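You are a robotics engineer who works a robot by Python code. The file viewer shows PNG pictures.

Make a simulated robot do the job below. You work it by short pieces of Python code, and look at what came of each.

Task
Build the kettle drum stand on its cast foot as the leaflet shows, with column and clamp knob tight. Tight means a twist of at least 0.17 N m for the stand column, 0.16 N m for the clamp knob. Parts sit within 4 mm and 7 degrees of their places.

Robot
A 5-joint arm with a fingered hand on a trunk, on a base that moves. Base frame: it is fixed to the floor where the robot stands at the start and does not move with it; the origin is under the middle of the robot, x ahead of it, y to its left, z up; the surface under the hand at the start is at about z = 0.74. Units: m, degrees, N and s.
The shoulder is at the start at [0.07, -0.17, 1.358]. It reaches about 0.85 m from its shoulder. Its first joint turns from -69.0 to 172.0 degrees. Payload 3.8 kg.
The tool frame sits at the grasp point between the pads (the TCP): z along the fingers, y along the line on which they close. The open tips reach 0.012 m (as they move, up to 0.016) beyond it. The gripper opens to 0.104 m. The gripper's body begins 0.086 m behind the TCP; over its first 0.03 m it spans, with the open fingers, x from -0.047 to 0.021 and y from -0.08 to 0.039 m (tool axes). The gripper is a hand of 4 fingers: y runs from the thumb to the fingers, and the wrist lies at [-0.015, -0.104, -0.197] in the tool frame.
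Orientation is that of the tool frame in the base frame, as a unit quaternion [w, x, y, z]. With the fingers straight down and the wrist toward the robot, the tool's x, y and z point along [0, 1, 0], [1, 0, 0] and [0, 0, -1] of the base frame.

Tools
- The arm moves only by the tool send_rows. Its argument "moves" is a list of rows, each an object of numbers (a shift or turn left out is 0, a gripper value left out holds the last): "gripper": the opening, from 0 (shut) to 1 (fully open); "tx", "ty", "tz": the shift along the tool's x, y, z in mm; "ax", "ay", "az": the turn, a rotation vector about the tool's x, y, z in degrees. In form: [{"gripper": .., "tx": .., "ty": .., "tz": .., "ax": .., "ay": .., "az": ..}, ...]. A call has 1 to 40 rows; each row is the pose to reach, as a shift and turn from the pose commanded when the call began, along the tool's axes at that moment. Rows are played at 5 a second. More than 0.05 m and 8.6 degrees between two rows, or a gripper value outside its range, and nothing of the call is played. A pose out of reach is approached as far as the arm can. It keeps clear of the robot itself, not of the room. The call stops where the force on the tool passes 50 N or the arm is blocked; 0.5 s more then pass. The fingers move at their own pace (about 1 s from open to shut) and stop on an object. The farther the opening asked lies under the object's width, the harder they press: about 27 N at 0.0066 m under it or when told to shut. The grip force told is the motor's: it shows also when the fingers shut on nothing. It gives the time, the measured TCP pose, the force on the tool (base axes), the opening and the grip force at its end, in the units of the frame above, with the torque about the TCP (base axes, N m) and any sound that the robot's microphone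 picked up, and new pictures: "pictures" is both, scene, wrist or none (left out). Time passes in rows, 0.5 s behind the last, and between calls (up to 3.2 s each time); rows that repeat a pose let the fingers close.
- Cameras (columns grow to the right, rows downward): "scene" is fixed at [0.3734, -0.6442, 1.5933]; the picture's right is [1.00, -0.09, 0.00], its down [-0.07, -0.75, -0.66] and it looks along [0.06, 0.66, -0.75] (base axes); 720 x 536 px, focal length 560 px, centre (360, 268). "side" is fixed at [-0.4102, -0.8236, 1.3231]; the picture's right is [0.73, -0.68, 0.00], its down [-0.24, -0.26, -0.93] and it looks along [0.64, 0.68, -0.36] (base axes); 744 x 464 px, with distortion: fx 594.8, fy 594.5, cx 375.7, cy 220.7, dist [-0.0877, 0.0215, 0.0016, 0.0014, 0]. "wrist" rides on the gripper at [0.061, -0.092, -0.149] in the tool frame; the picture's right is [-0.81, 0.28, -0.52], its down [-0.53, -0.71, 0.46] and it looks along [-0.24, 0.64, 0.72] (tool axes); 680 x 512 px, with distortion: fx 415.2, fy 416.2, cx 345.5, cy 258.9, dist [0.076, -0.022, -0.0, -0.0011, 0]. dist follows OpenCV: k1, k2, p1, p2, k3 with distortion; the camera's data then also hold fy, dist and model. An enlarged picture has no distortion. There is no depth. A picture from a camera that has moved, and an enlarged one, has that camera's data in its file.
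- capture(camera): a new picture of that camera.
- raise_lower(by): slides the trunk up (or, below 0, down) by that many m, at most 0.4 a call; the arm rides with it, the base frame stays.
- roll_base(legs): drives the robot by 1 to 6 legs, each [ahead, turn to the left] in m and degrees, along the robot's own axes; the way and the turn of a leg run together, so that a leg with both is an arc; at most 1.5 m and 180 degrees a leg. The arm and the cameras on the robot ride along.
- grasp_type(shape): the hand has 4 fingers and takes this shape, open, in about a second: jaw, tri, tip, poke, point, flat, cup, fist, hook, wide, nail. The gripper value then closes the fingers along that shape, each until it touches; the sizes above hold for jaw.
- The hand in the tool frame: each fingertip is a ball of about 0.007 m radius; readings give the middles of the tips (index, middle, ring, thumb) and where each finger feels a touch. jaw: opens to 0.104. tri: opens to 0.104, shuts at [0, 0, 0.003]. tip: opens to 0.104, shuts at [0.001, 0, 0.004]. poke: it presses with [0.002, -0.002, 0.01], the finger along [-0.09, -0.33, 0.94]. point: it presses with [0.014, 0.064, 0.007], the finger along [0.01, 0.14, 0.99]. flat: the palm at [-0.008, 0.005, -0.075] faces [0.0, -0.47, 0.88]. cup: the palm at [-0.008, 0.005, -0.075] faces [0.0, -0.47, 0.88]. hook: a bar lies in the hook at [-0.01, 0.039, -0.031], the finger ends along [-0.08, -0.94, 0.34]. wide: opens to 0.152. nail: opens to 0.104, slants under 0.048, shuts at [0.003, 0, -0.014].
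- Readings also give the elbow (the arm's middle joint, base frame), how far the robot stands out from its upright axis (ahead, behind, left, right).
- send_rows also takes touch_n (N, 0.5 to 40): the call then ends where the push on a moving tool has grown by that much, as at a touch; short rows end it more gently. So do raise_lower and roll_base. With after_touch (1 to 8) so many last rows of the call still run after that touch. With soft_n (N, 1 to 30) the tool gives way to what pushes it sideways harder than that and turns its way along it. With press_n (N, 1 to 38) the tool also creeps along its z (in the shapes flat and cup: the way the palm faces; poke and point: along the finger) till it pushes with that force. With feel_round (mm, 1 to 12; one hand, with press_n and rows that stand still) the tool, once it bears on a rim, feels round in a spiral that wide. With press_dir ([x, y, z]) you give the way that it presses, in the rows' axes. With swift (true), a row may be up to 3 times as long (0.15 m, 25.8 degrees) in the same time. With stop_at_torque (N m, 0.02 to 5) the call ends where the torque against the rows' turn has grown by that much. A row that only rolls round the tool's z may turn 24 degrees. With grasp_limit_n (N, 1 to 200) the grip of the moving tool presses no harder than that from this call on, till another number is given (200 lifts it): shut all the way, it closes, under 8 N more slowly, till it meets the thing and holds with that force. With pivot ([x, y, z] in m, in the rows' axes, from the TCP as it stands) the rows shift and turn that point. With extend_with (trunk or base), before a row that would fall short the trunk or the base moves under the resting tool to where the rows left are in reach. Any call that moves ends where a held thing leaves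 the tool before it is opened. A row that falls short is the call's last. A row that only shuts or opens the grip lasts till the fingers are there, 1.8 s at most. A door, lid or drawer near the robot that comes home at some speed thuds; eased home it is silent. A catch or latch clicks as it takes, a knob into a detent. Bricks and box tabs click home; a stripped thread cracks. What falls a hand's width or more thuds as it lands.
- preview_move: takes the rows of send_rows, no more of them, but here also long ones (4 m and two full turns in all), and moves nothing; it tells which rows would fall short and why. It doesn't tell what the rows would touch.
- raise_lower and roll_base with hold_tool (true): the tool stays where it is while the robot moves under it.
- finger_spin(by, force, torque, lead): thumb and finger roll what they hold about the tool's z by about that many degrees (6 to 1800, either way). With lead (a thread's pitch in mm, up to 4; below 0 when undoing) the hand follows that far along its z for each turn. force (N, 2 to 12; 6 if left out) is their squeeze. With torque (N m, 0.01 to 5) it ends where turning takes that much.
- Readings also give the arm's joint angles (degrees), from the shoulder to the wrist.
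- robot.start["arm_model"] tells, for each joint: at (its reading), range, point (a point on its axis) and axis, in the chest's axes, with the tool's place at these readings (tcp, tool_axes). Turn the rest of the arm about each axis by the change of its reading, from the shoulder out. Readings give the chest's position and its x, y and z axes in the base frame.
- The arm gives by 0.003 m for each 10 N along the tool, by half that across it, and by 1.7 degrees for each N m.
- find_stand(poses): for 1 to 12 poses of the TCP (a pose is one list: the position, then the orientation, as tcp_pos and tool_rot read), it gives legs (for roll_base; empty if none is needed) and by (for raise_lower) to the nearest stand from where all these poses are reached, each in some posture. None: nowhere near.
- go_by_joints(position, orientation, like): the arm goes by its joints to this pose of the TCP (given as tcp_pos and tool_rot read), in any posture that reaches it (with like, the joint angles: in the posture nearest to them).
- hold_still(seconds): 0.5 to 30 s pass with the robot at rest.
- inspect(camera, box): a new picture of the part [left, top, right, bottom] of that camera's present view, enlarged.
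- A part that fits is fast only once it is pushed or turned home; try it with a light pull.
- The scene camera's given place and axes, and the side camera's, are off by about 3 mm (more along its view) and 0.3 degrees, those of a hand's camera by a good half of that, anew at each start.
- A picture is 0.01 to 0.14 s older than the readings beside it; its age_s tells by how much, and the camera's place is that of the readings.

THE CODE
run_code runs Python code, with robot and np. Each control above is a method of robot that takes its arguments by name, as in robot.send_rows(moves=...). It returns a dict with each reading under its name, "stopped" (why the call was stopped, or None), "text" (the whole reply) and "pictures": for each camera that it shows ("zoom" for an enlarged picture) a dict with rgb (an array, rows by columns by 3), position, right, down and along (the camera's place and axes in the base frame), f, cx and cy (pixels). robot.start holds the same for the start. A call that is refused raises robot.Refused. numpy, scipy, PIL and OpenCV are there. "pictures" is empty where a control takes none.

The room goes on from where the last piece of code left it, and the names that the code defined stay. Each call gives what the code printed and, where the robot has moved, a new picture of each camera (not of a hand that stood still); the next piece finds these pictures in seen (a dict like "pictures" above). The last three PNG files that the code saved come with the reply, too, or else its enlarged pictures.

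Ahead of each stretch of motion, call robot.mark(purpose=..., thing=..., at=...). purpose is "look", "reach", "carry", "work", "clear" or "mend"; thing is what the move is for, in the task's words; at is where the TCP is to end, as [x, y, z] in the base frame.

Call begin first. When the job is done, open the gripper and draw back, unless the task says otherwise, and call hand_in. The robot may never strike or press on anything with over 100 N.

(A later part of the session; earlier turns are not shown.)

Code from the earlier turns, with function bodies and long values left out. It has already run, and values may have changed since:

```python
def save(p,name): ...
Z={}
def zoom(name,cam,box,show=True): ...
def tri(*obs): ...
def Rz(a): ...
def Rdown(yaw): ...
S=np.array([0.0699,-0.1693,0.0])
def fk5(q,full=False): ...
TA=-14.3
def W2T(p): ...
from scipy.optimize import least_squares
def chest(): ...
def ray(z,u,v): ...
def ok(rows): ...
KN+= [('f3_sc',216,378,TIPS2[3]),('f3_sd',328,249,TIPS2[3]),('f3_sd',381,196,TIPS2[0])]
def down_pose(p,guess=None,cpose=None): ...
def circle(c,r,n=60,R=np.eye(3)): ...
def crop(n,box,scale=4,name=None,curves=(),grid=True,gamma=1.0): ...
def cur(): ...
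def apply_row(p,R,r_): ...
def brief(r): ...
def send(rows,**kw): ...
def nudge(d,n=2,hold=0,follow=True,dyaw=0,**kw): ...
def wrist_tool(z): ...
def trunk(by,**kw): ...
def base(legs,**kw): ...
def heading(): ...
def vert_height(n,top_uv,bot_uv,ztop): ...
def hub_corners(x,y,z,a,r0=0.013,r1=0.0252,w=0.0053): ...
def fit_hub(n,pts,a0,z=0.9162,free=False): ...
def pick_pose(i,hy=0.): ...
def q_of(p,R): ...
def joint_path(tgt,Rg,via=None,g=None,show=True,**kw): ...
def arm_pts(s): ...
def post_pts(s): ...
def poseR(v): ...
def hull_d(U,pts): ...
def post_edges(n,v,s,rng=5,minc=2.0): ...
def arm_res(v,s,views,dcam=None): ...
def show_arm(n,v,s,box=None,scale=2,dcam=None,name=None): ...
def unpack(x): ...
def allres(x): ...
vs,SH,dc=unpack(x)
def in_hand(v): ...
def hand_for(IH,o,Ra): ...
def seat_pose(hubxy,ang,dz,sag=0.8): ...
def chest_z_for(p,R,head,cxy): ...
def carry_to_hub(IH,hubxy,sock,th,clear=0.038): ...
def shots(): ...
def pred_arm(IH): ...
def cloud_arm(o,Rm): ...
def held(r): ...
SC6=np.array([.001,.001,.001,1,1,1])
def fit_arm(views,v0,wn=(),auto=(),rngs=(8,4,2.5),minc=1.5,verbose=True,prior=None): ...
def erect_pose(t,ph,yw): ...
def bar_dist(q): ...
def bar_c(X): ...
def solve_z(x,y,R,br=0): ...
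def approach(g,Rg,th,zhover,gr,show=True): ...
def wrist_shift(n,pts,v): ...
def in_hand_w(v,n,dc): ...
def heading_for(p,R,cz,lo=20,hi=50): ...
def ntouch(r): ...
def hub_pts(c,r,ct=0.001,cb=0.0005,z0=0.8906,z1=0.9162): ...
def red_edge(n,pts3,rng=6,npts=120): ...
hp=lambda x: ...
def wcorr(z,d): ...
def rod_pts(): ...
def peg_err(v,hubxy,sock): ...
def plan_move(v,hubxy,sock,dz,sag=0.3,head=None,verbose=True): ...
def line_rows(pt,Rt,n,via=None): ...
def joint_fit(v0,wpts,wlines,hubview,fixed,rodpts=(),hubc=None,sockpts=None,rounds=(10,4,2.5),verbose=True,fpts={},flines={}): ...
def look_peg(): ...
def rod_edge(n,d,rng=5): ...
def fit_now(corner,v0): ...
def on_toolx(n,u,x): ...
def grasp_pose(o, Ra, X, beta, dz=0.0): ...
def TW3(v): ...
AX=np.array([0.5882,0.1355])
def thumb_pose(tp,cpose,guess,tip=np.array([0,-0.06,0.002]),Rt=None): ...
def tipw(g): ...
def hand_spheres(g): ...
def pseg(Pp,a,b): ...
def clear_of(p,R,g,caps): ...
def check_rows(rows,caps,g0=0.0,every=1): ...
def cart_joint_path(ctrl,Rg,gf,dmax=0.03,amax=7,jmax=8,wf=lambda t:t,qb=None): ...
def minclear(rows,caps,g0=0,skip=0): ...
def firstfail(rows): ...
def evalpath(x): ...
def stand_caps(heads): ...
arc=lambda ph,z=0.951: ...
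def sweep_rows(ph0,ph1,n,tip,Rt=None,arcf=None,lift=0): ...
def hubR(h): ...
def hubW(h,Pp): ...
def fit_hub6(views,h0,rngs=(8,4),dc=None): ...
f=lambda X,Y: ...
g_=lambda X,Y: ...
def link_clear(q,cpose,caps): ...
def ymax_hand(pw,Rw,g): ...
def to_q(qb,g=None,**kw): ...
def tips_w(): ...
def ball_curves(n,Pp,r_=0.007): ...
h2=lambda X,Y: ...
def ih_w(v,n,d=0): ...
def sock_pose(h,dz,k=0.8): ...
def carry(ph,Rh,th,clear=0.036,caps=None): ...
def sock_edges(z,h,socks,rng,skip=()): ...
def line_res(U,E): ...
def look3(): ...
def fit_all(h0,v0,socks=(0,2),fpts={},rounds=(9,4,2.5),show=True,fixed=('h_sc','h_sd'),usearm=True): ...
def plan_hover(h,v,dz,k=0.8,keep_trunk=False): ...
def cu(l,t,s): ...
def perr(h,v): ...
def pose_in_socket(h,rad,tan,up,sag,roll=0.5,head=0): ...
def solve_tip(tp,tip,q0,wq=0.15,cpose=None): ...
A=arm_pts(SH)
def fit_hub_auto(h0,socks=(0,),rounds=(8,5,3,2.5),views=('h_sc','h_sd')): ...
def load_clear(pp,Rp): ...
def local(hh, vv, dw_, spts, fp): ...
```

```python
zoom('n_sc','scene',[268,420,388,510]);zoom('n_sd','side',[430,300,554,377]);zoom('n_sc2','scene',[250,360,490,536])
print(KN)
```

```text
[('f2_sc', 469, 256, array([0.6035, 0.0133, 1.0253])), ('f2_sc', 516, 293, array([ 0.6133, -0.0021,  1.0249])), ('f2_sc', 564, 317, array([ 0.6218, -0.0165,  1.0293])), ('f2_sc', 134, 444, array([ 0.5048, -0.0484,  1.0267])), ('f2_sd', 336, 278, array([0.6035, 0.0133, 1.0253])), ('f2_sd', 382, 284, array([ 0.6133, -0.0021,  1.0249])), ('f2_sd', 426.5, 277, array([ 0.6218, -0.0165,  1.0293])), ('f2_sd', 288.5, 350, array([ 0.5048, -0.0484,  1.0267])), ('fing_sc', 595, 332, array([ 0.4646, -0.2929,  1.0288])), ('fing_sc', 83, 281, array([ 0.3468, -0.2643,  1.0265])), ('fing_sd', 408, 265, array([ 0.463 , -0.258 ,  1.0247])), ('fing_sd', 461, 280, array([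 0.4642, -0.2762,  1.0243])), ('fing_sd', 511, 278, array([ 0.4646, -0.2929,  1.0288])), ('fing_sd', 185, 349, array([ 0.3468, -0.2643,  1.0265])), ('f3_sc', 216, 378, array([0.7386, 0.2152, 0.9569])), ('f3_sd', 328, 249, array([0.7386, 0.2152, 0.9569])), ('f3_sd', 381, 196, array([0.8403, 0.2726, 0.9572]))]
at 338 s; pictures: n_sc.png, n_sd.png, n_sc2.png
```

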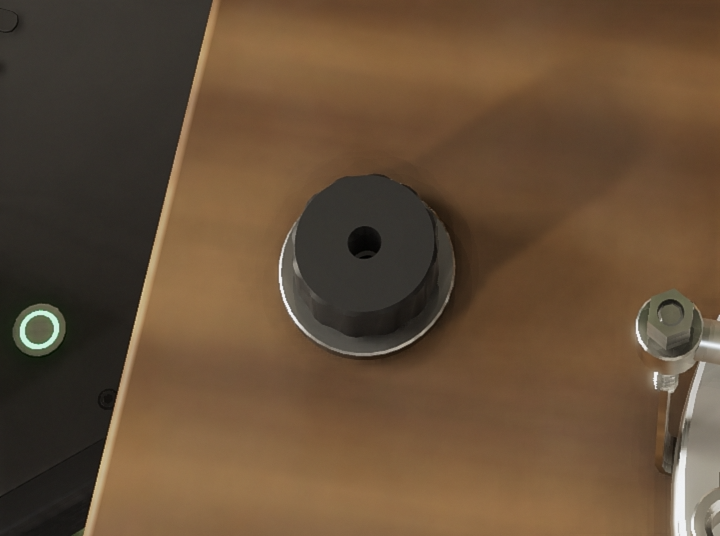

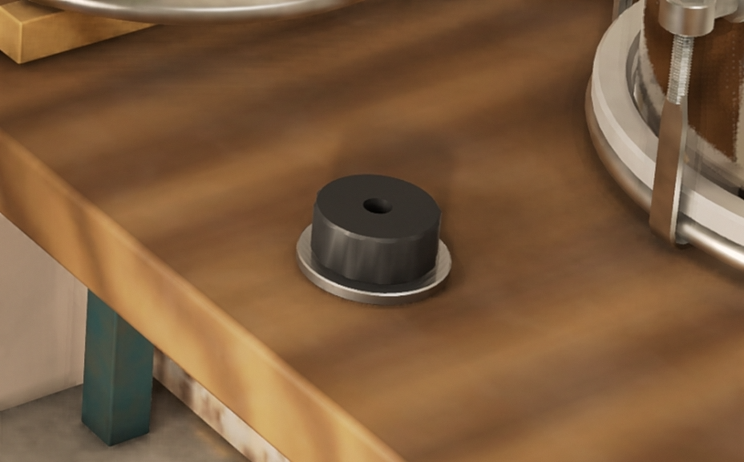

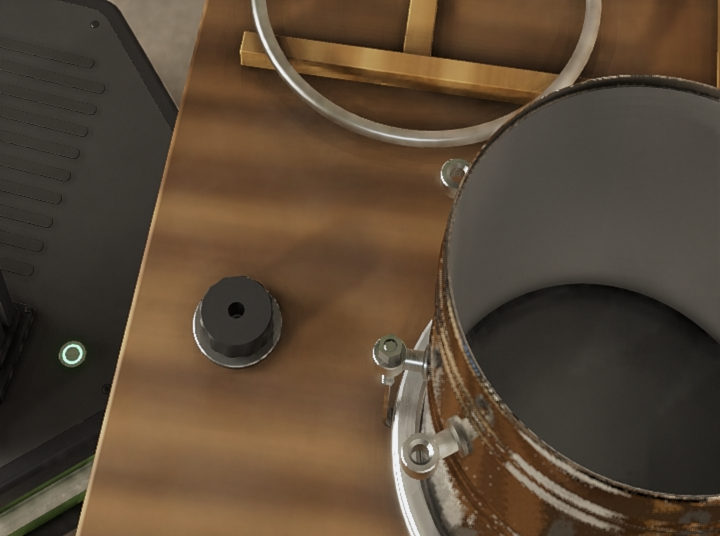

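```python
KT,err=tri(('n_sc',364.5,242.3),('n_sd',377,206));print('knob top',KT,W2T(KT),err)
def onplane(n,u,z):
    o,d=ray(Z[n],*u);return o+d*(z-o[2])/d[2]
for u in ((295,242),(436,244),(364,175),(364,311)): print('top edge r',np.linalg.norm(onplane('n_sc',u,KT[2])-KT).round(4))
for u in ((279,272),(455,270),(366,354)): print('washer r',np.linalg.norm((onplane('n_sc',u,0.7437)-KT)[:2]).round(4))
crop('n_sc',[260,160,470,370],4,gamma=0.6);crop('n_sd',[280,160,470,320],5,gamma=0.6)
zoom('d_sd','side',[490,180,738,334]);
```

```text
knob top [ 0.361  -0.3021  0.7605] [ 0.4244 -0.2036  0.7605] [0.0, 0.0]
top edge r 0.0178
top edge r 0.0184
top edge r 0.0179
top edge r 0.0179
washer r 0.0229
washer r 0.0229
washer r 0.0224
at 338 s; pictures: n_sc_c.png, n_sd_c.png, d_sd.png
```

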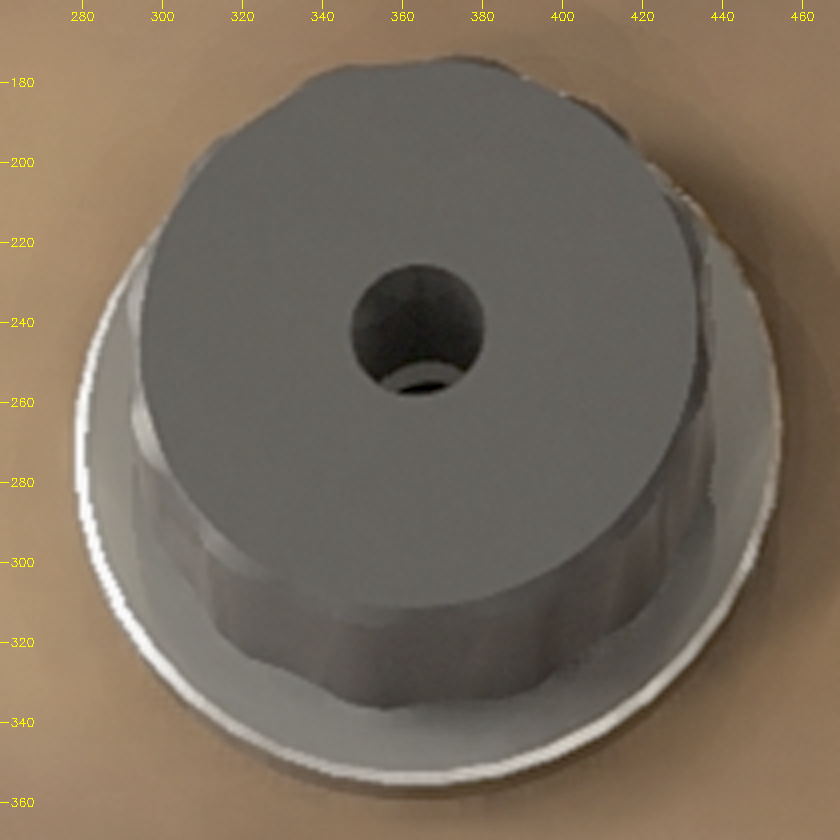

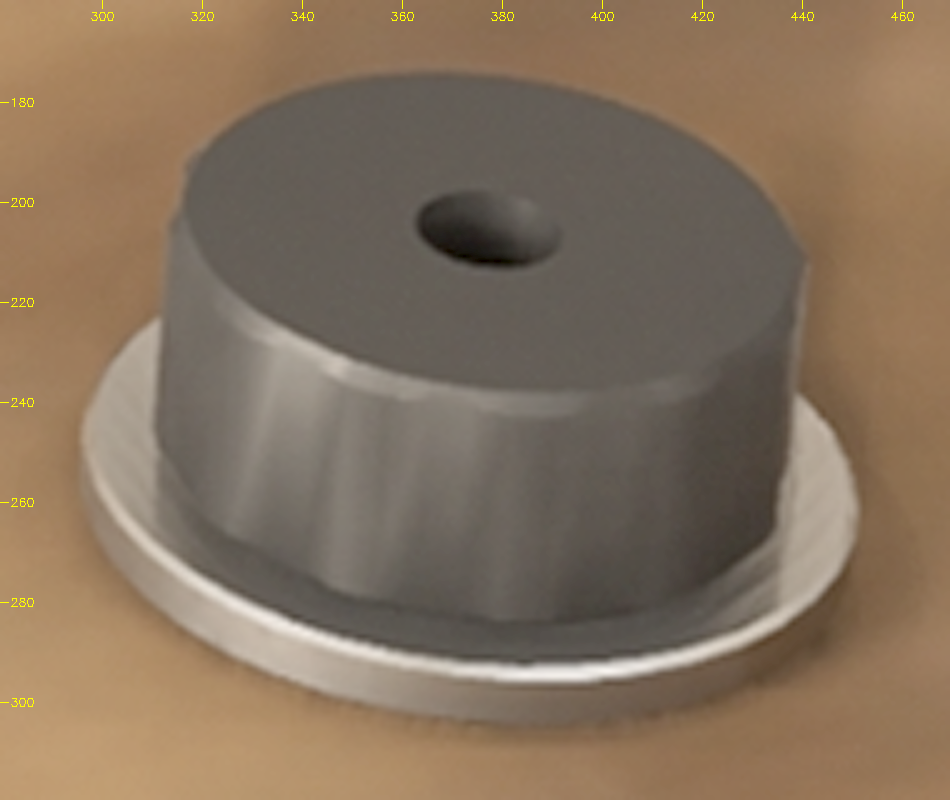

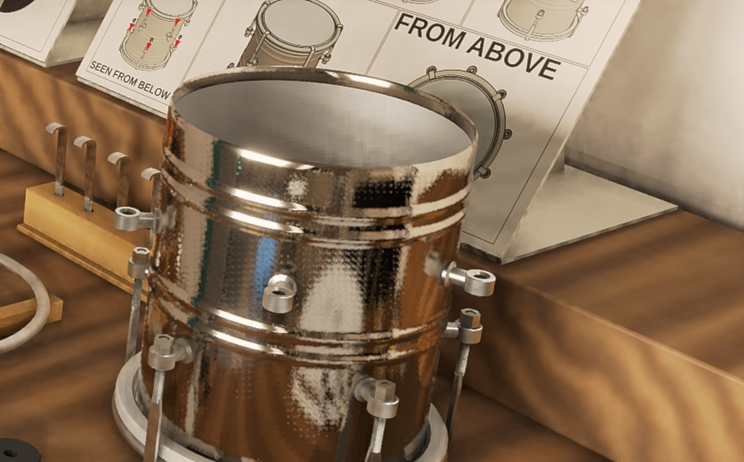

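```python
LUG=[]
for a_,b_ in (((390,347),(161,341)),((419,452),(280,287)),((456,175),(127,212))):
    P_,e=tri(('n_sc2',*a_),('d_sd',*b_));LUG.append(P_);print(W2T(P_).round(3),e)
rim=np.array([onplane('n_sc2',u,0.96) for u in ((447,260),(480,160),(560,90),(680,80),(480,385),(560,460),(680,500))])
so=least_squares(lambda c:np.hypot(rim[:,0]-c[0],rim[:,1]-c[1])-c[2],[0.54,-0.39,0.09]);DR=so.x;print(W2T(np.r_[DR[:2],0]),DR[2])
def drum_clear(Pp,rr):
    d=np.hypot(Pp[:,0]-DR[0],Pp[:,1]-DR[1])-DR[2]-0.003;dz=Pp[:,2]-0.962
    D=np.where(dz>0,np.hypot(np.maximum(d,0),dz),d)-rr
    for l in LUG: D=np.minimum(D,pseg(Pp,l,np.r_[l[:2],l[2]-(0.1 if l[2]<0.88 else 0.012)])-0.009-rr)
    return round(D.min()*1000,1),int(D.argmin())
def hand_drum(pp,Rp,g):
    Sp,Sr=hand_spheres(g);return drum_clear(pp+Sp@Rp.T,Sr)
def link_drum(q,cpose):
    cp,cR=cpose;pp,Rp,E,W=fk5(q,True);E=cp+cR@E;W=cp+cR@W
    return drum_clear(np.vstack([np.linspace(cp+cR@S,E,8),np.linspace(E,W,10)]),np.r_[np.full(8,0.07),np.linspace(0.065,0.05,10)])[0]
cp,cR=chest();gk=np.r_[KT[:2],0.7565]
for th in (43,30,15,0,-13):
  for cz in (1.26,1.33,1.40):
    cpo=(np.r_[cp[:2],cz],Rz(th+TA))
    try: a,q,good=down_pose(gk,th+TA-(0 if th<-5 else 90 if th>20 else 40),cpo)
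    except Exception as e: print(th,cz,'none');continue
    print(th,cz,'yaw_t',round(a-TA),q.round(0),good,'hand',hand_drum(gk,Rdown(a),0.45),'links',link_drum(q,cpo))
print('place')
for th in (40,42,44,46,48):
  for cz in (1.33,1.40):
    cpo=(np.r_[cp[:2],cz],Rz(th+TA));a,q,good=down_pose(np.r_[AX,0.958],th+TA,cpo);print(th,cz,'yaw_t',round(a-TA),q.round(0),'links',link_clear(q,cpo,stand_caps([48,168,-72])),clear_of(np.r_[AX,0.946],Rdown(a),0.45,stand_caps([48,168,-72])[5::3]))
```

```text
[ 0.506 -0.238  0.832] [0.7, 0.7]
[ 0.524 -0.303  0.893] [0.2, 0.2]
[ 0.527 -0.178  0.89 ] [0.3, 0.3]
[ 0.6127 -0.2425  0.    ] 0.08671017405401639
43 1.26 yaw_t -60 [-57.  47. 126. -90. 139.] True hand (np.float64(28.8), 14) links 129.1
43 1.33 yaw_t -77 [-43.  33. 109. -90. 138.] True hand (np.float64(42.3), 14) links 111.8
43 1.4 yaw_t -90 [-32.  26.  90. -86. 142.] True hand (np.float64(35.7), 8) links 96.2
30 1.26 yaw_t -89 [ -30.   32.  120. -112.  130.] True hand (np.float64(37.0), 8) links 97.2
30 1.33 yaw_t -105 [ -22.   25.  102. -108.  139.] True hand (np.float64(9.7), 8) links 76.9
30 1.4 yaw_t -115 [-15.  21.  82. -98. 145.] True hand (np.float64(-8.0), 8) links 62.8
15 1.26 yaw_t -4 [-41.  40. 123. -51.  54.] True hand (np.float64(17.5), 18) links 155.4
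15 1.33 yaw_t -2 [-36.  30. 108. -40.  42.] True hand (np.float64(18.0), 18) links 154.8
15 1.4 yaw_t -1 [-29.  22.  91. -28.  34.] True hand (np.float64(18.3), 18) links 154.5
0 1.26 yaw_t -14 [-23.  16. 121. -63.  24.] True hand (np.float64(16.4), 18) links 157.7
0 1.33 yaw_t -11 [-22.  13. 106. -49.  20.] True hand (np.float64(16.4), 18) links 157.3
0 1.4 yaw_t -10 [-18.  10.  89. -35.  16.] True hand (np.float64(16.4), 18) links 157.0
-13 1.26 yaw_t -13 [-14.  -0. 116. -65.  -1.] True hand (np.float64(16.4), 18) links 157.5
-13 1.33 yaw_t -13 [-14.  -0. 102. -51.  -1.] True hand (np.float64(16.4), 18) links 157.5
-13 1.4 yaw_t -13 [-11.  -0.  85. -37.  -0.] True hand (np.float64(16.4), 18) links 157.5
place
40 1.33 yaw_t 48 [ 12.  -5. 115. -91.  -9.] links 149 (np.float64(48.7), 0, 14)
40 1.4 yaw_t 47 [  7.  -5. 107. -77.  -8.] links 159 (np.float64(48.4), 0, 14)
42 1.33 yaw_t 46 [ 11.  -3. 117. -91.  -5.] links 149 (np.float64(48.3), 0, 14)
42 1.4 yaw_t 46 [  6.  -3. 108. -77.  -4.] links 160 (np.float64(48.2), 0, 14)
44 1.33 yaw_t 44 [ 10.  -0. 118. -92.  -1.] links 150 (np.float64(48.0), 0, 14)
44 1.4 yaw_t 44 [  5.  -0. 109. -77.  -0.] links 160 (np.float64(48.0), 0, 14)
46 1.33 yaw_t 43 [ 10.   2. 119. -92.   4.] links 150 (np.float64(47.7), 0, 14)
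46 1.4 yaw_t 43 [  4.   2. 110. -78.   4.] links 161 (np.float64(47.8), 0, 14)
48 1.33 yaw_t 41 [  8.   5. 121. -92.   8.] links 149 (np.float64(47.6), 0, 14)
48 1.4 yaw_t 42 [  3.   5. 112. -78.   8.] links 161 (np.float64(47.7), 0, 14)
at 338 s; pictures: none, as the robot has not moved
```

```python
caps=stand_caps([48.5,168.5,-71.5]);p,R=cur();cp,cR=chest();q0=q_of(p,R)[0]
tgt=p+TW3([-0.03,-0.03,0.085])
qe,pe,Re=solve_tip(tgt,np.zeros(3),q0,1.5);print(qe,W2T(pe))
rows=[dict(gripper=0.15),dict(gripper=0.28)]+cart_joint_path([p+[0,0.002,0.045],pe],Re,lambda t:min(0.5,0.28+0.6*t),dmax=0.02,jmax=6)
check_rows(rows,caps)
for th in np.linspace(84,44,5):
    Q_=Rz(th+TA-heading());pp=cp+Q_@(pe-cp);print(th,W2T(pp).round(3),hand_drum(pp,Q_@Re,1.0),clear_of(pp,Q_@Re,1.0,caps),link_drum(qe,(cp,Rz(th+TA))))
print(ok(rows))
```

```text
[ -43.8632   60.9126  138.7788 -109.7359   92.9848] [0.5262 0.1865 1.0182]
0 [0.556 0.216 0.934] tilt 16.0 q [-38.  52. 120. -90.  91.] mis -0.2 g 0.15 clear (np.float64(1.4), 10, 12)
1 [0.556 0.216 0.934] tilt 16.0 q [-38.  52. 120. -90.  91.] mis -0.2 g 0.28 clear (np.float64(7.9), 10, 12)
2 [0.556 0.216 0.944] tilt 17.0 q [-38.  53. 122. -92.  91.] mis 0.0 g 0.37 clear (np.float64(16.2), 10, 12)
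3 [0.554 0.215 0.957] tilt 18.0 q [-38.  55. 124. -95.  92.] mis 0.0 g 0.45 clear (np.float64(27.4), 10, 12)
4 [0.55  0.211 0.973] tilt 20.0 q [-39.  56. 127. -99.  92.] mis 0.0 g 0.5 clear (np.float64(31.9), 11, 16)
5 [0.544 0.205 0.988] tilt 22.0 q [ -40.   58.  131. -102.   92.] mis 0.0 g 0.5 clear (np.float64(34.2), 11, 16)
6 [0.537 0.198 1.001] tilt 23.0 q [ -42.   59.  134. -105.   93.] mis 0.0 g 0.5 clear (np.float64(39.4), 11, 16)
7 [0.531 0.192 1.011] tilt 24.0 q [ -43.   60.  137. -108.   93.] mis -0.0 g 0.5 clear (np.float64(45.6), 11, 16)
8 [0.526 0.187 1.018] tilt 25.0 q [ -44.   61.  139. -110.   93.] mis -0.0 g 0.5 clear (np.float64(50.7), 11, 16)
84.0 [0.527 0.186 1.018] (np.float64(333.1), 0) (np.float64(57.4), 11, 16) 261.7
74.0 [0.546 0.103 1.018] (np.float64(259.3), 16) (np.float64(61.8), 11, 12) 242.9
64.0 [0.55  0.019 1.018] (np.float64(168.9), 16) (np.float64(136.0), 11, 13) 239.2
54.0 [ 0.54  -0.064  1.018] (np.float64(88.3), 16) (np.float64(180.0), 11, 8) 239.0
44.0 [ 0.516 -0.145  1.018] (np.float64(49.5), 12) (np.float64(217.6), 11, 8) 238.3
True
at 338 s; pictures: scene, wrist, side
```

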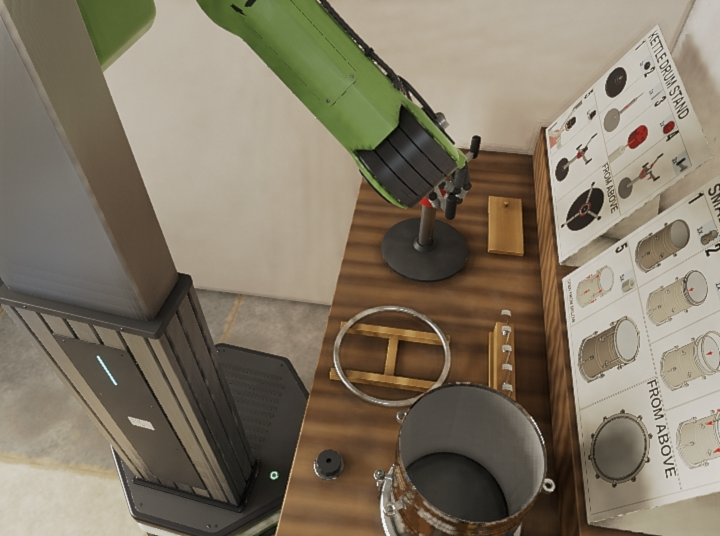

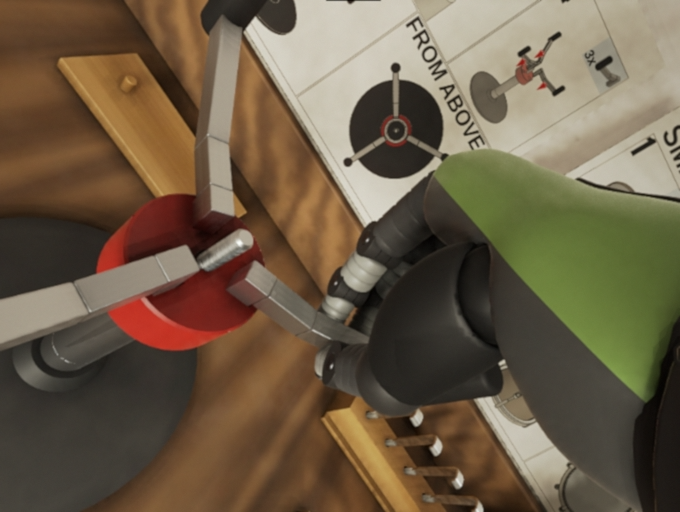

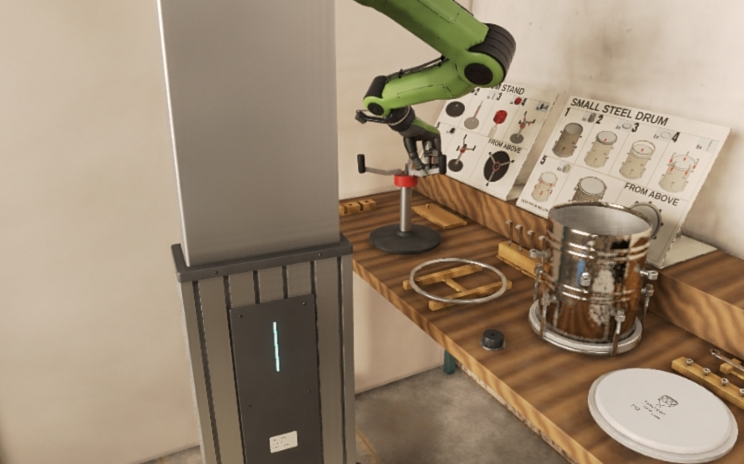

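```python
robot.mark(purpose='clear',thing='arm 3',at=[float(v) for v in pe])
r=send(rows)
robot.mark(purpose='reach',thing='clamp knob',at=[float(v) for v in gk])
r=base([[0,44.5+TA-heading()]])
r=brief(robot.grasp_type(shape='tip'))
zoom('h_sc','scene',[360,130,500,234]);zoom('h_sd','side',[345,135,469,212])
```

```text
t 341.6 stopped: None | tcp [0.5547 0.0507 1.0175] yaw 8.6 z-axis [ 0.182 -0.38  -0.907] F [-0.4, 0.0, 0.4] T [-0.01, 0.0, 0.01] w 0.0501 gf 0.1
    fingertips: [[0.0088, 0.0337, 0.0046], [-0.0091, 0.0331, 0.0033], [-0.0247, -0.0075, -0.0565], [-0.0003, -0.0335, 0.0036]]
    joint angles: [-43.9, 60.7, 0.0, 138.8, 0.0, -109.9, 93.2]
t 343.9 stopped: None | tcp [ 0.464  -0.2636  1.0164] yaw -31.1 z-axis [-0.105 -0.411 -0.906] F [-0.3, -0.6, -0.4] T [0.0, 0.02, 0.02] w 0.0501 gf 0.0
    fingertips: [[0.0088, 0.0337, 0.0046], [-0.0091, 0.0331, 0.0033], [-0.0247, -0.0075, -0.0565], [-0.0003, -0.0335, 0.0036]]
    joint angles: [-43.8, 60.6, 0.0, 138.7, 0.0, -109.9, 93.1]
chest [0.074  0.0177 1.4055] heading(table) 44.55726198454589
t 344.9 stopped: None | tcp [ 0.4644 -0.2634  1.0163] yaw -31.1 z-axis [-0.105 -0.411 -0.906] F [0.2, 0.6, -1.0] T [0.0, 0.05, 0.01] w 0.0929 gf 0.0
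    fingertips: [[0.0009, 0.0583, 0.0023], [-0.009, -0.0039, -0.0418], [-0.0247, -0.0075, -0.0565], [-0.0003, -0.0589, 0.0017]]
    joint angles: [-43.8, 60.6, 0.0, 138.6, 0.0, -109.9, 93.1]
at 345 s; pictures: scene, wrist, side, h_sc.png, h_sd.png
```

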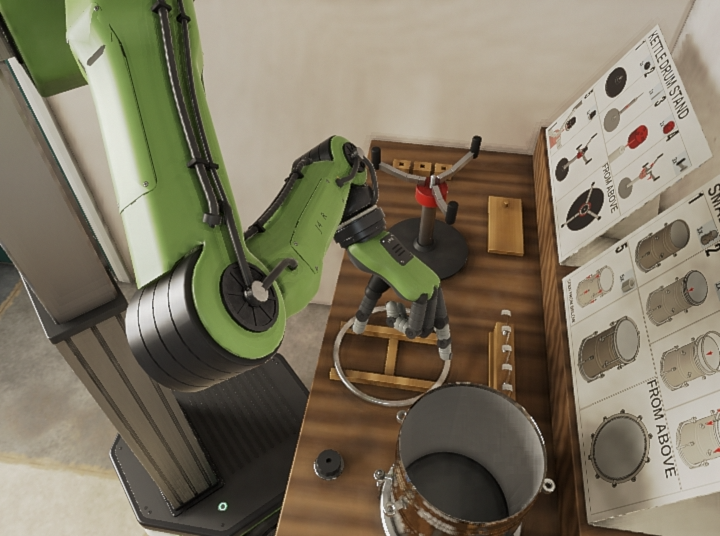

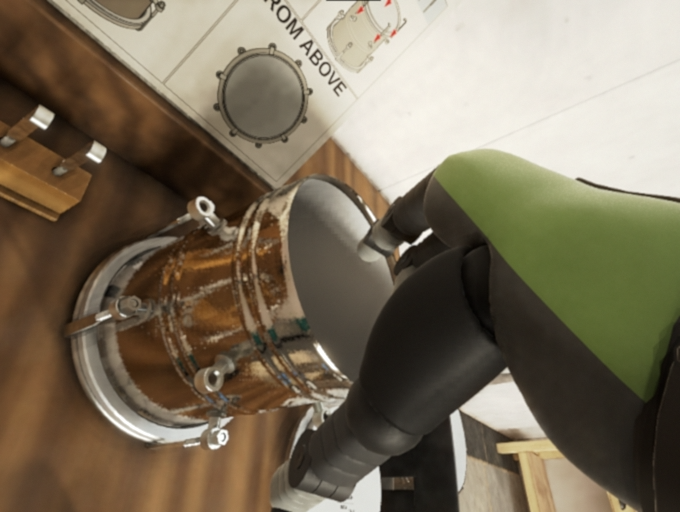

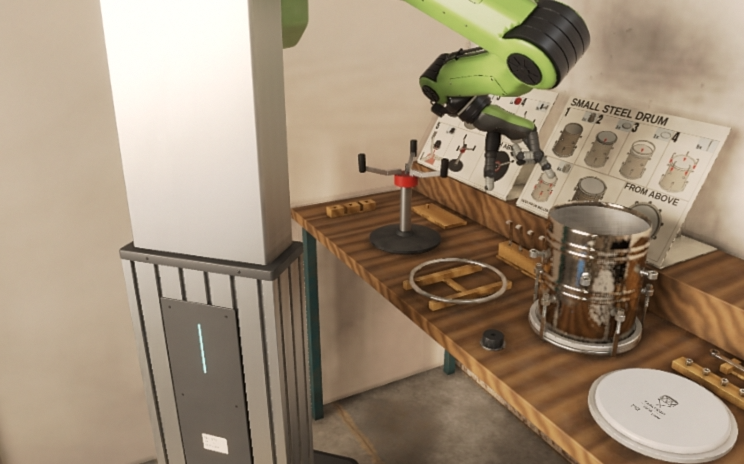

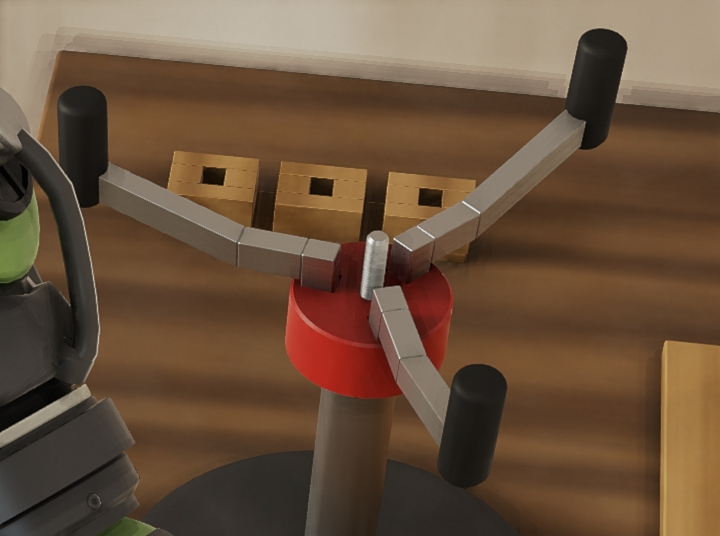

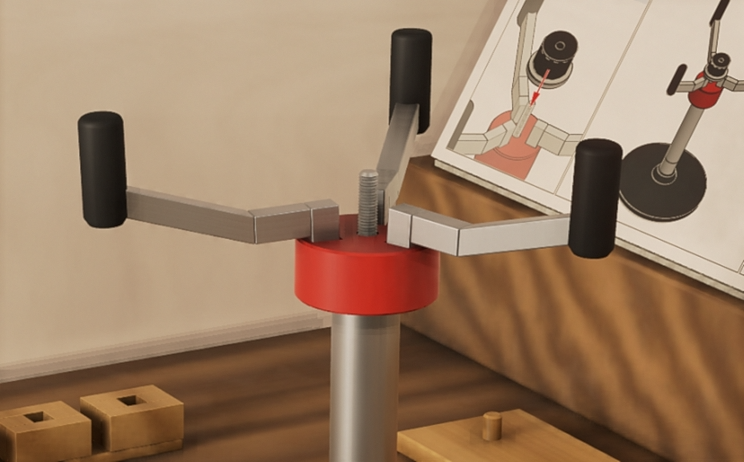

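```python
def survey(h0,heads,vs=None,show=True):
    h=fit_hub_auto(h0,socks=(),rounds=(6,3,2.5))
    out=[]
    for k,hd in enumerate(heads):
        v=vs[k] if vs else np.r_[np.r_[h[:2],0.9297]+Rz(hd+TA)@np.array([0.0197,0,0]),hd+TA,3,0]
        for rng in (12,7,4,2.5):
            Ed={n:post_edges(n,v,SH,rng,1.5) for n in ('h_sc','h_sd')}
            def res(y):
                w=y*SC6;b=w[:3]+poseR(w)@np.array([0,0,-0.023]);d=Rz(-w[3])@(b-h[:3])
                return np.r_[arm_res(w,SH,{n:dict(post=e,pts=PK.get((k,n),{})) for n,e in Ed.items()}),(d[0]-0.019)*1500,d[1]*1500]
            so=least_squares(res,v/SC6,loss='soft_l1');v=so.x*SC6
        print('arm',k,'peg top z',v[2].round(4),'above hub',(hubR(h).T@(v[:3]-h[:3]))[2].round(4),'heading',round(v[3]-TA,1),'sag',v[4].round(1),'roll',v[5].round(1),'rms',np.sqrt(np.mean(so.fun**2)).round(2));out.append(v)
    if show:
        for n in ('h_sc','h_sd'): crop(n,[40,10,660,500 if n=='h_sc' else 330],2,curves=[[poseR(v)@A[k]+v[:3] for k in A if k[0]!='b'] for v in out],gamma=0.8)
    return h,out
PK={}
H4,V4=survey(np.r_[AX,0.9161,-72+TA,0,0],(-72,48,168))
cp,cR=chest();p,R=cur();hovk=gk+[0,0,0.035]
a,qk,good=down_pose(hovk,-90+TA);print(a-TA,qk)
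rows=cart_joint_path([TW3([0.43,-0.16,0.98]),TW3([0.41,-0.2,0.90]),hovk],Rdown(a),lambda t:1.0-0.5*min(1,t/0.7),dmax=0.04,jmax=8)
g_=1
for i,x_ in enumerate(rows):
    pp,Rp=apply_row(p,R,x_);q=q_of(pp,Rp)[0];print(W2T(pp).round(3),q.round(0),hand_drum(pp,Rp,x_['gripper']),link_drum(q,(cp,cR)))
print(ok(rows))
```

```text
hub [0.5881 0.1352 0.9161] -70.02 [-0.17 -0.08] rms 0.19 {'sh_sc': 0, 'rh_sc': 75, 'sh_sd': 0, 'rh_sd': 57}
arm 0 peg top z 0.9291 above hub 0.013 heading -71.0 sag 2.9 roll 0.0 rms 0.35
arm 1 peg top z 0.9297 above hub 0.0136 heading 49.3 sag 3.3 roll -0.1 rms 0.31
arm 2 peg top z 0.9291 above hub 0.013 heading 168.7 sag 2.6 roll 0.1 rms 0.36
-82.52428741640706 [-38.8588  29.4654  99.1309 -86.5389 140.5092]
[ 0.5   -0.145  1.009] [ -47.   60.  140. -108.   96.] (np.float64(40.6), 12) 240.4
[ 0.481 -0.151  0.997] [ -50.   59.  140. -106.  100.] (np.float64(31.0), 12) 240.0
[ 0.464 -0.158  0.982] [ -53.   57.  139. -104.  105.] (np.float64(26.8), 12) 236.3
[ 0.451 -0.165  0.966] [ -54.   55.  137. -102.  109.] (np.float64(27.7), 13) 229.2
[ 0.441 -0.171  0.95 ] [ -54.   52.  135. -100.  113.] (np.float64(32.3), 13) 219.7
[ 0.433 -0.178  0.932] [-54.  48. 132. -98. 117.] (np.float64(33.1), 14) 207.8
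[ 0.427 -0.184  0.913] [-53.  45. 128. -96. 120.] (np.float64(39.6), 14) 194.9
[ 0.423 -0.189  0.894] [-52.  42. 124. -95. 124.] (np.float64(46.8), 14) 181.4
[ 0.421 -0.194  0.874] [-50.  39. 120. -93. 127.] (np.float64(53.6), 14) 167.9
[ 0.42  -0.197  0.854] [-48.  37. 115. -91. 131.] (np.float64(49.3), 13) 155.0
[ 0.42  -0.2    0.835] [-45.  34. 111. -90. 134.] (np.float64(45.4), 13) 143.4
[ 0.422 -0.202  0.818] [-43.  32. 106. -88. 137.] (np.float64(46.2), 13) 133.6
[ 0.423 -0.203  0.803] [-41.  31. 102. -87. 139.] (np.float64(45.8), 14) 126.0
[ 0.424 -0.204  0.792] [-39.  29.  99. -87. 141.] (np.float64(47.2), 14) 120.7
True
at 347 s; pictures: scene, wrist, side, h_sc_c.png, h_sd_c.png
```

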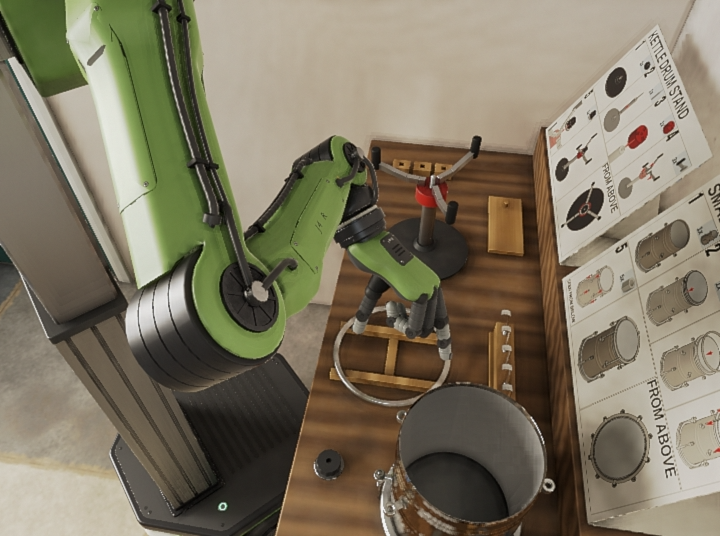

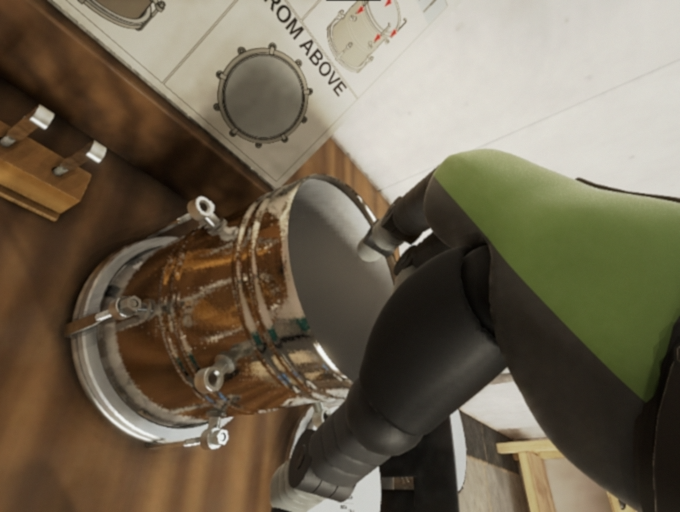

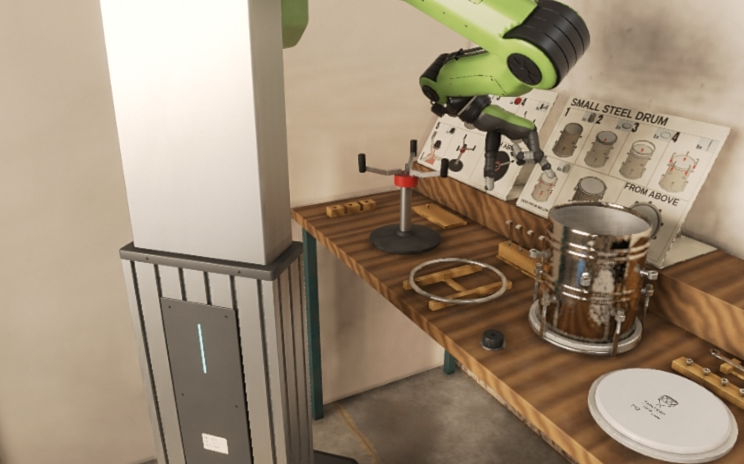

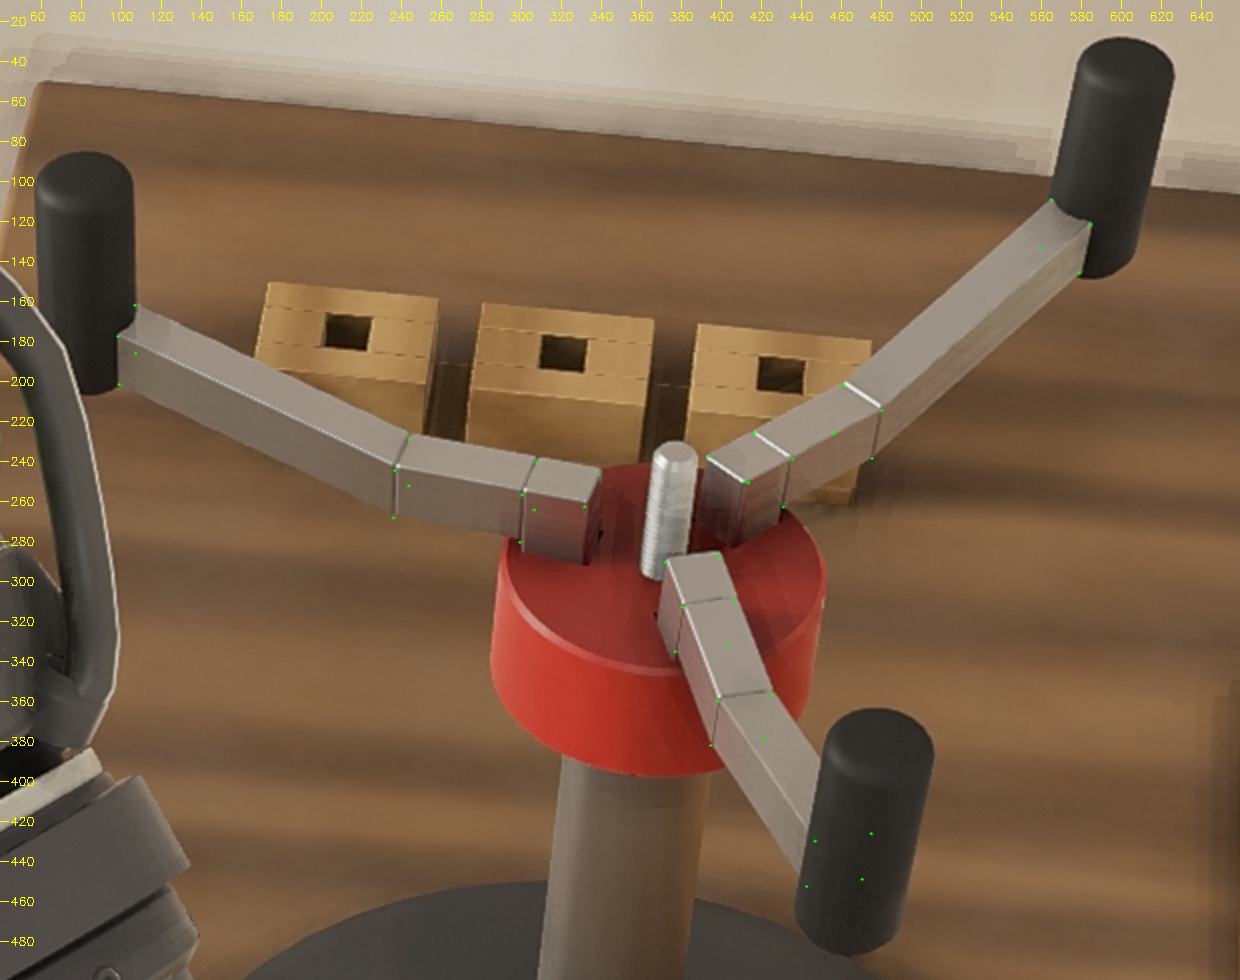

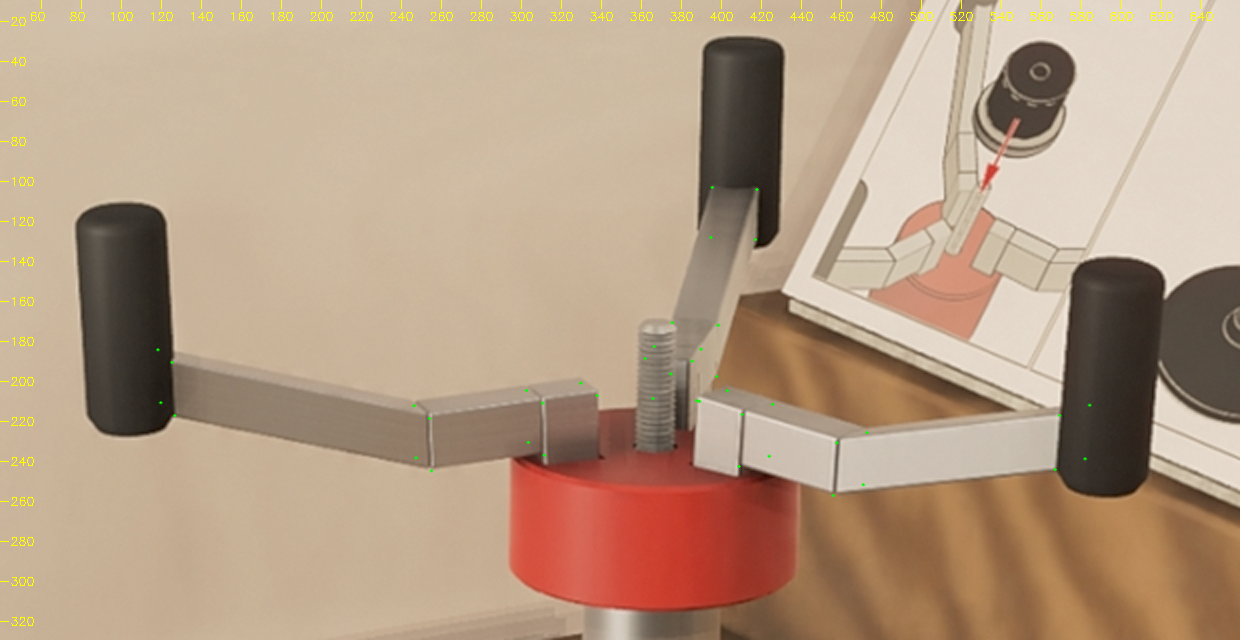

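```python
rows=cart_joint_path([TW3([0.415,-0.16,0.995]),TW3([0.41,-0.2,0.90]),hovk],Rdown(a),lambda t:1.0-0.5*min(1,t/0.7),dmax=0.04,jmax=8)
r=send(rows)
zoom('n_sc','scene',[268,405,388,495],False);zoom('n_sd','side',[430,285,554,362],False);zoom('n_w','wrist',[180,230,440,426],False)
def knob_pts(c,R_=np.eye(3)):
    return np.vstack([circle([0,0,z],r_,48) for z,r_ in ((0,0.0178),(0,0.00425),(-0.0168,0.0229),(-0.02,0.0229))])@R_.T+c
for n in ('n_sc','n_sd','n_w'): crop(n,[0,0,Z[n]['rgb'].shape[1],Z[n]['rgb'].shape[0]],1,curves=ball_curves(n,tips_w()[[0,3]])+[knob_pts(KT)],grid=False,gamma=0.8)
```

```text
t 353.2 stopped: None | tcp [ 0.3598 -0.3029  0.7917] yaw -96.9 z-axis [-0.    -0.002 -1.   ] F [0.0, -0.4, 0.4] T [0.01, 0.01, 0.01] w 0.0506 gf 0.1
    fingertips: [[0.0008, 0.0335, 0.0034], [-0.0082, -0.0043, -0.0473], [-0.0247, -0.0068, -0.0548], [0.0003, -0.0338, 0.003]]
    joint angles: [-39.2, 29.6, 0.0, 99.4, 0.0, -86.5, 140.8]
at 353 s; pictures: scene, wrist, side, n_sc_c.png, n_sd_c.png, n_w_c.png
```

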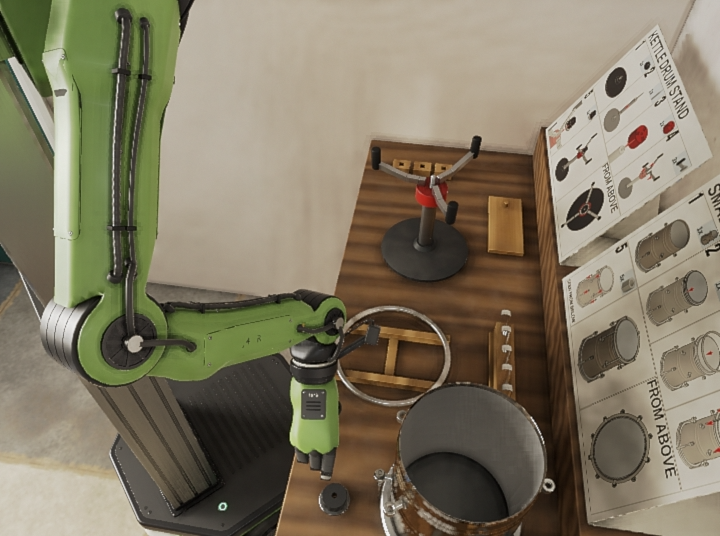

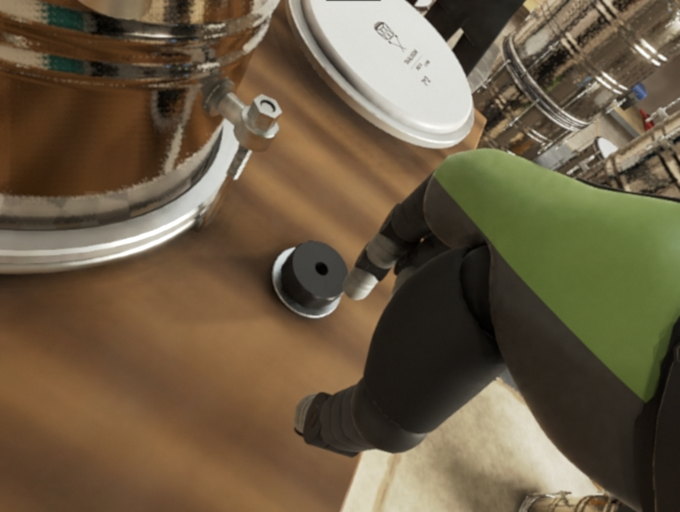

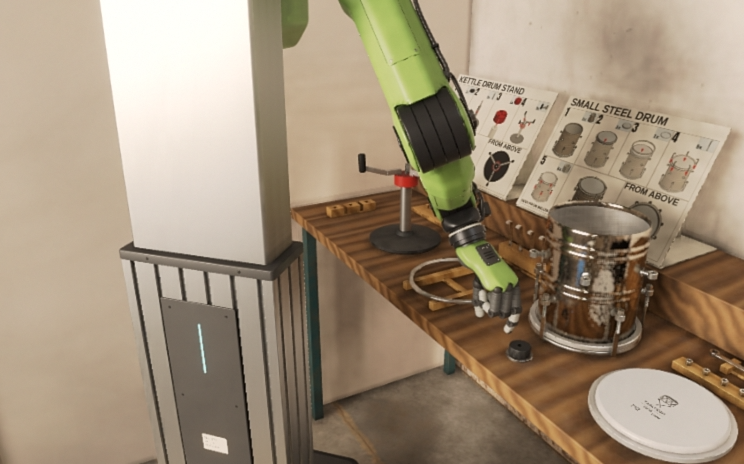

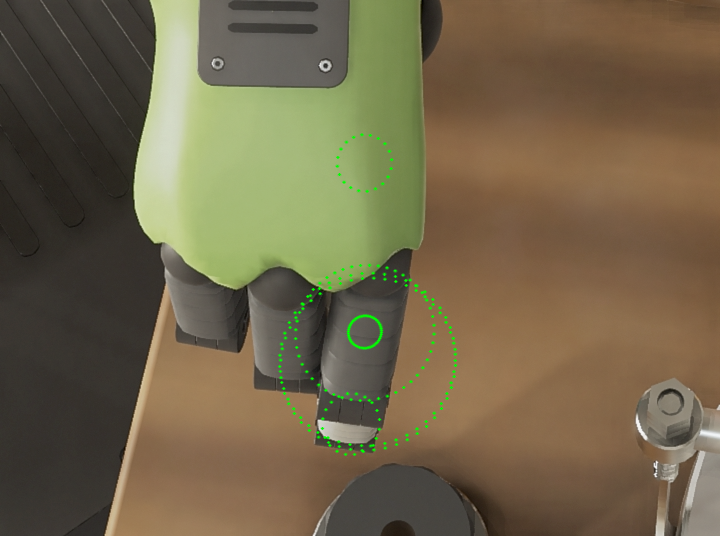

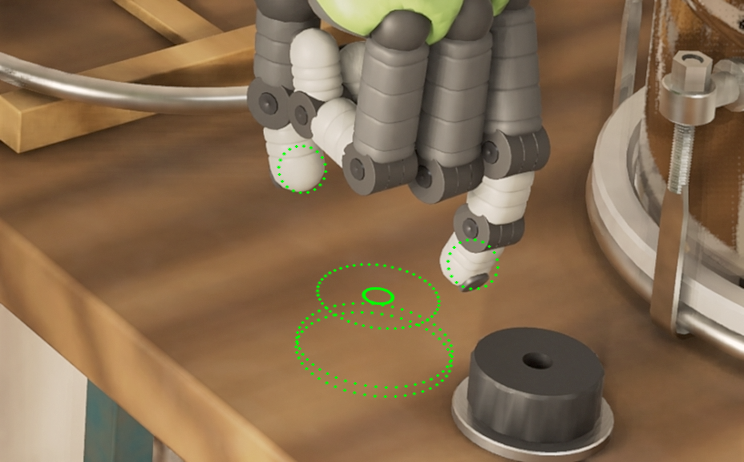

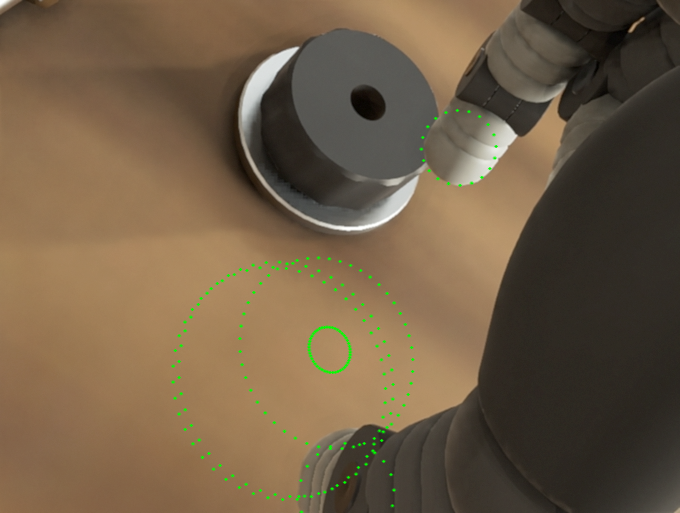

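```python
print(r['text'])
old=seen
zoom('n_sc','scene',[274,446,394,536],False);zoom('n_sd','side',[457,310,581,387],False);zoom('n_w','wrist',[230,210,410,346],False)
for n in ('n_sc','n_sd','n_w'): crop(n,[0,0,Z[n]['rgb'].shape[1],Z[n]['rgb'].shape[0]],1,gamma=0.7)
```

```text
time: 353.2
tcp_pos: [0.3598, -0.3029, 0.7917]
tool_rot: [0.001, 0.998, -0.06, 0.0]
contact_force: [0.0, -0.4, 0.4]
wrist_torque: [0.01, 0.01, 0.01]
grip_width: 0.0506
gripper_force: 0.1
shape: tip
fingertips: [[0.0008, 0.0335, 0.0034], [-0.0082, -0.0043, -0.0473], [-0.0247, -0.0068, -0.0548], [0.0003, -0.0338, 0.003]]
joint angles: [-39.2, 29.6, 0.0, 99.4, 0.0, -86.5, 140.8]
elbow: [0.1629, -0.321, 1.1553]
joints allow a turn about the tool's z of: [0.0, 0.0]
trunk travel left (down, up): [-0.857, 0.083]
robot x, y, heading: [0.0714, 0.0154, 30.4]
stands out: [0.272, 0.272, 0.309, 0.472]
chest position: [0.0737, 0.0174, 1.4055]
chest axes: [[0.8633, 0.5047, 0.0], [-0.5047, 0.8633, 0.0002], [0.0001, -0.0002, 1.0]]
at 353 s; pictures: n_sc_c.png, n_sd_c.png, n_w_c.png
```

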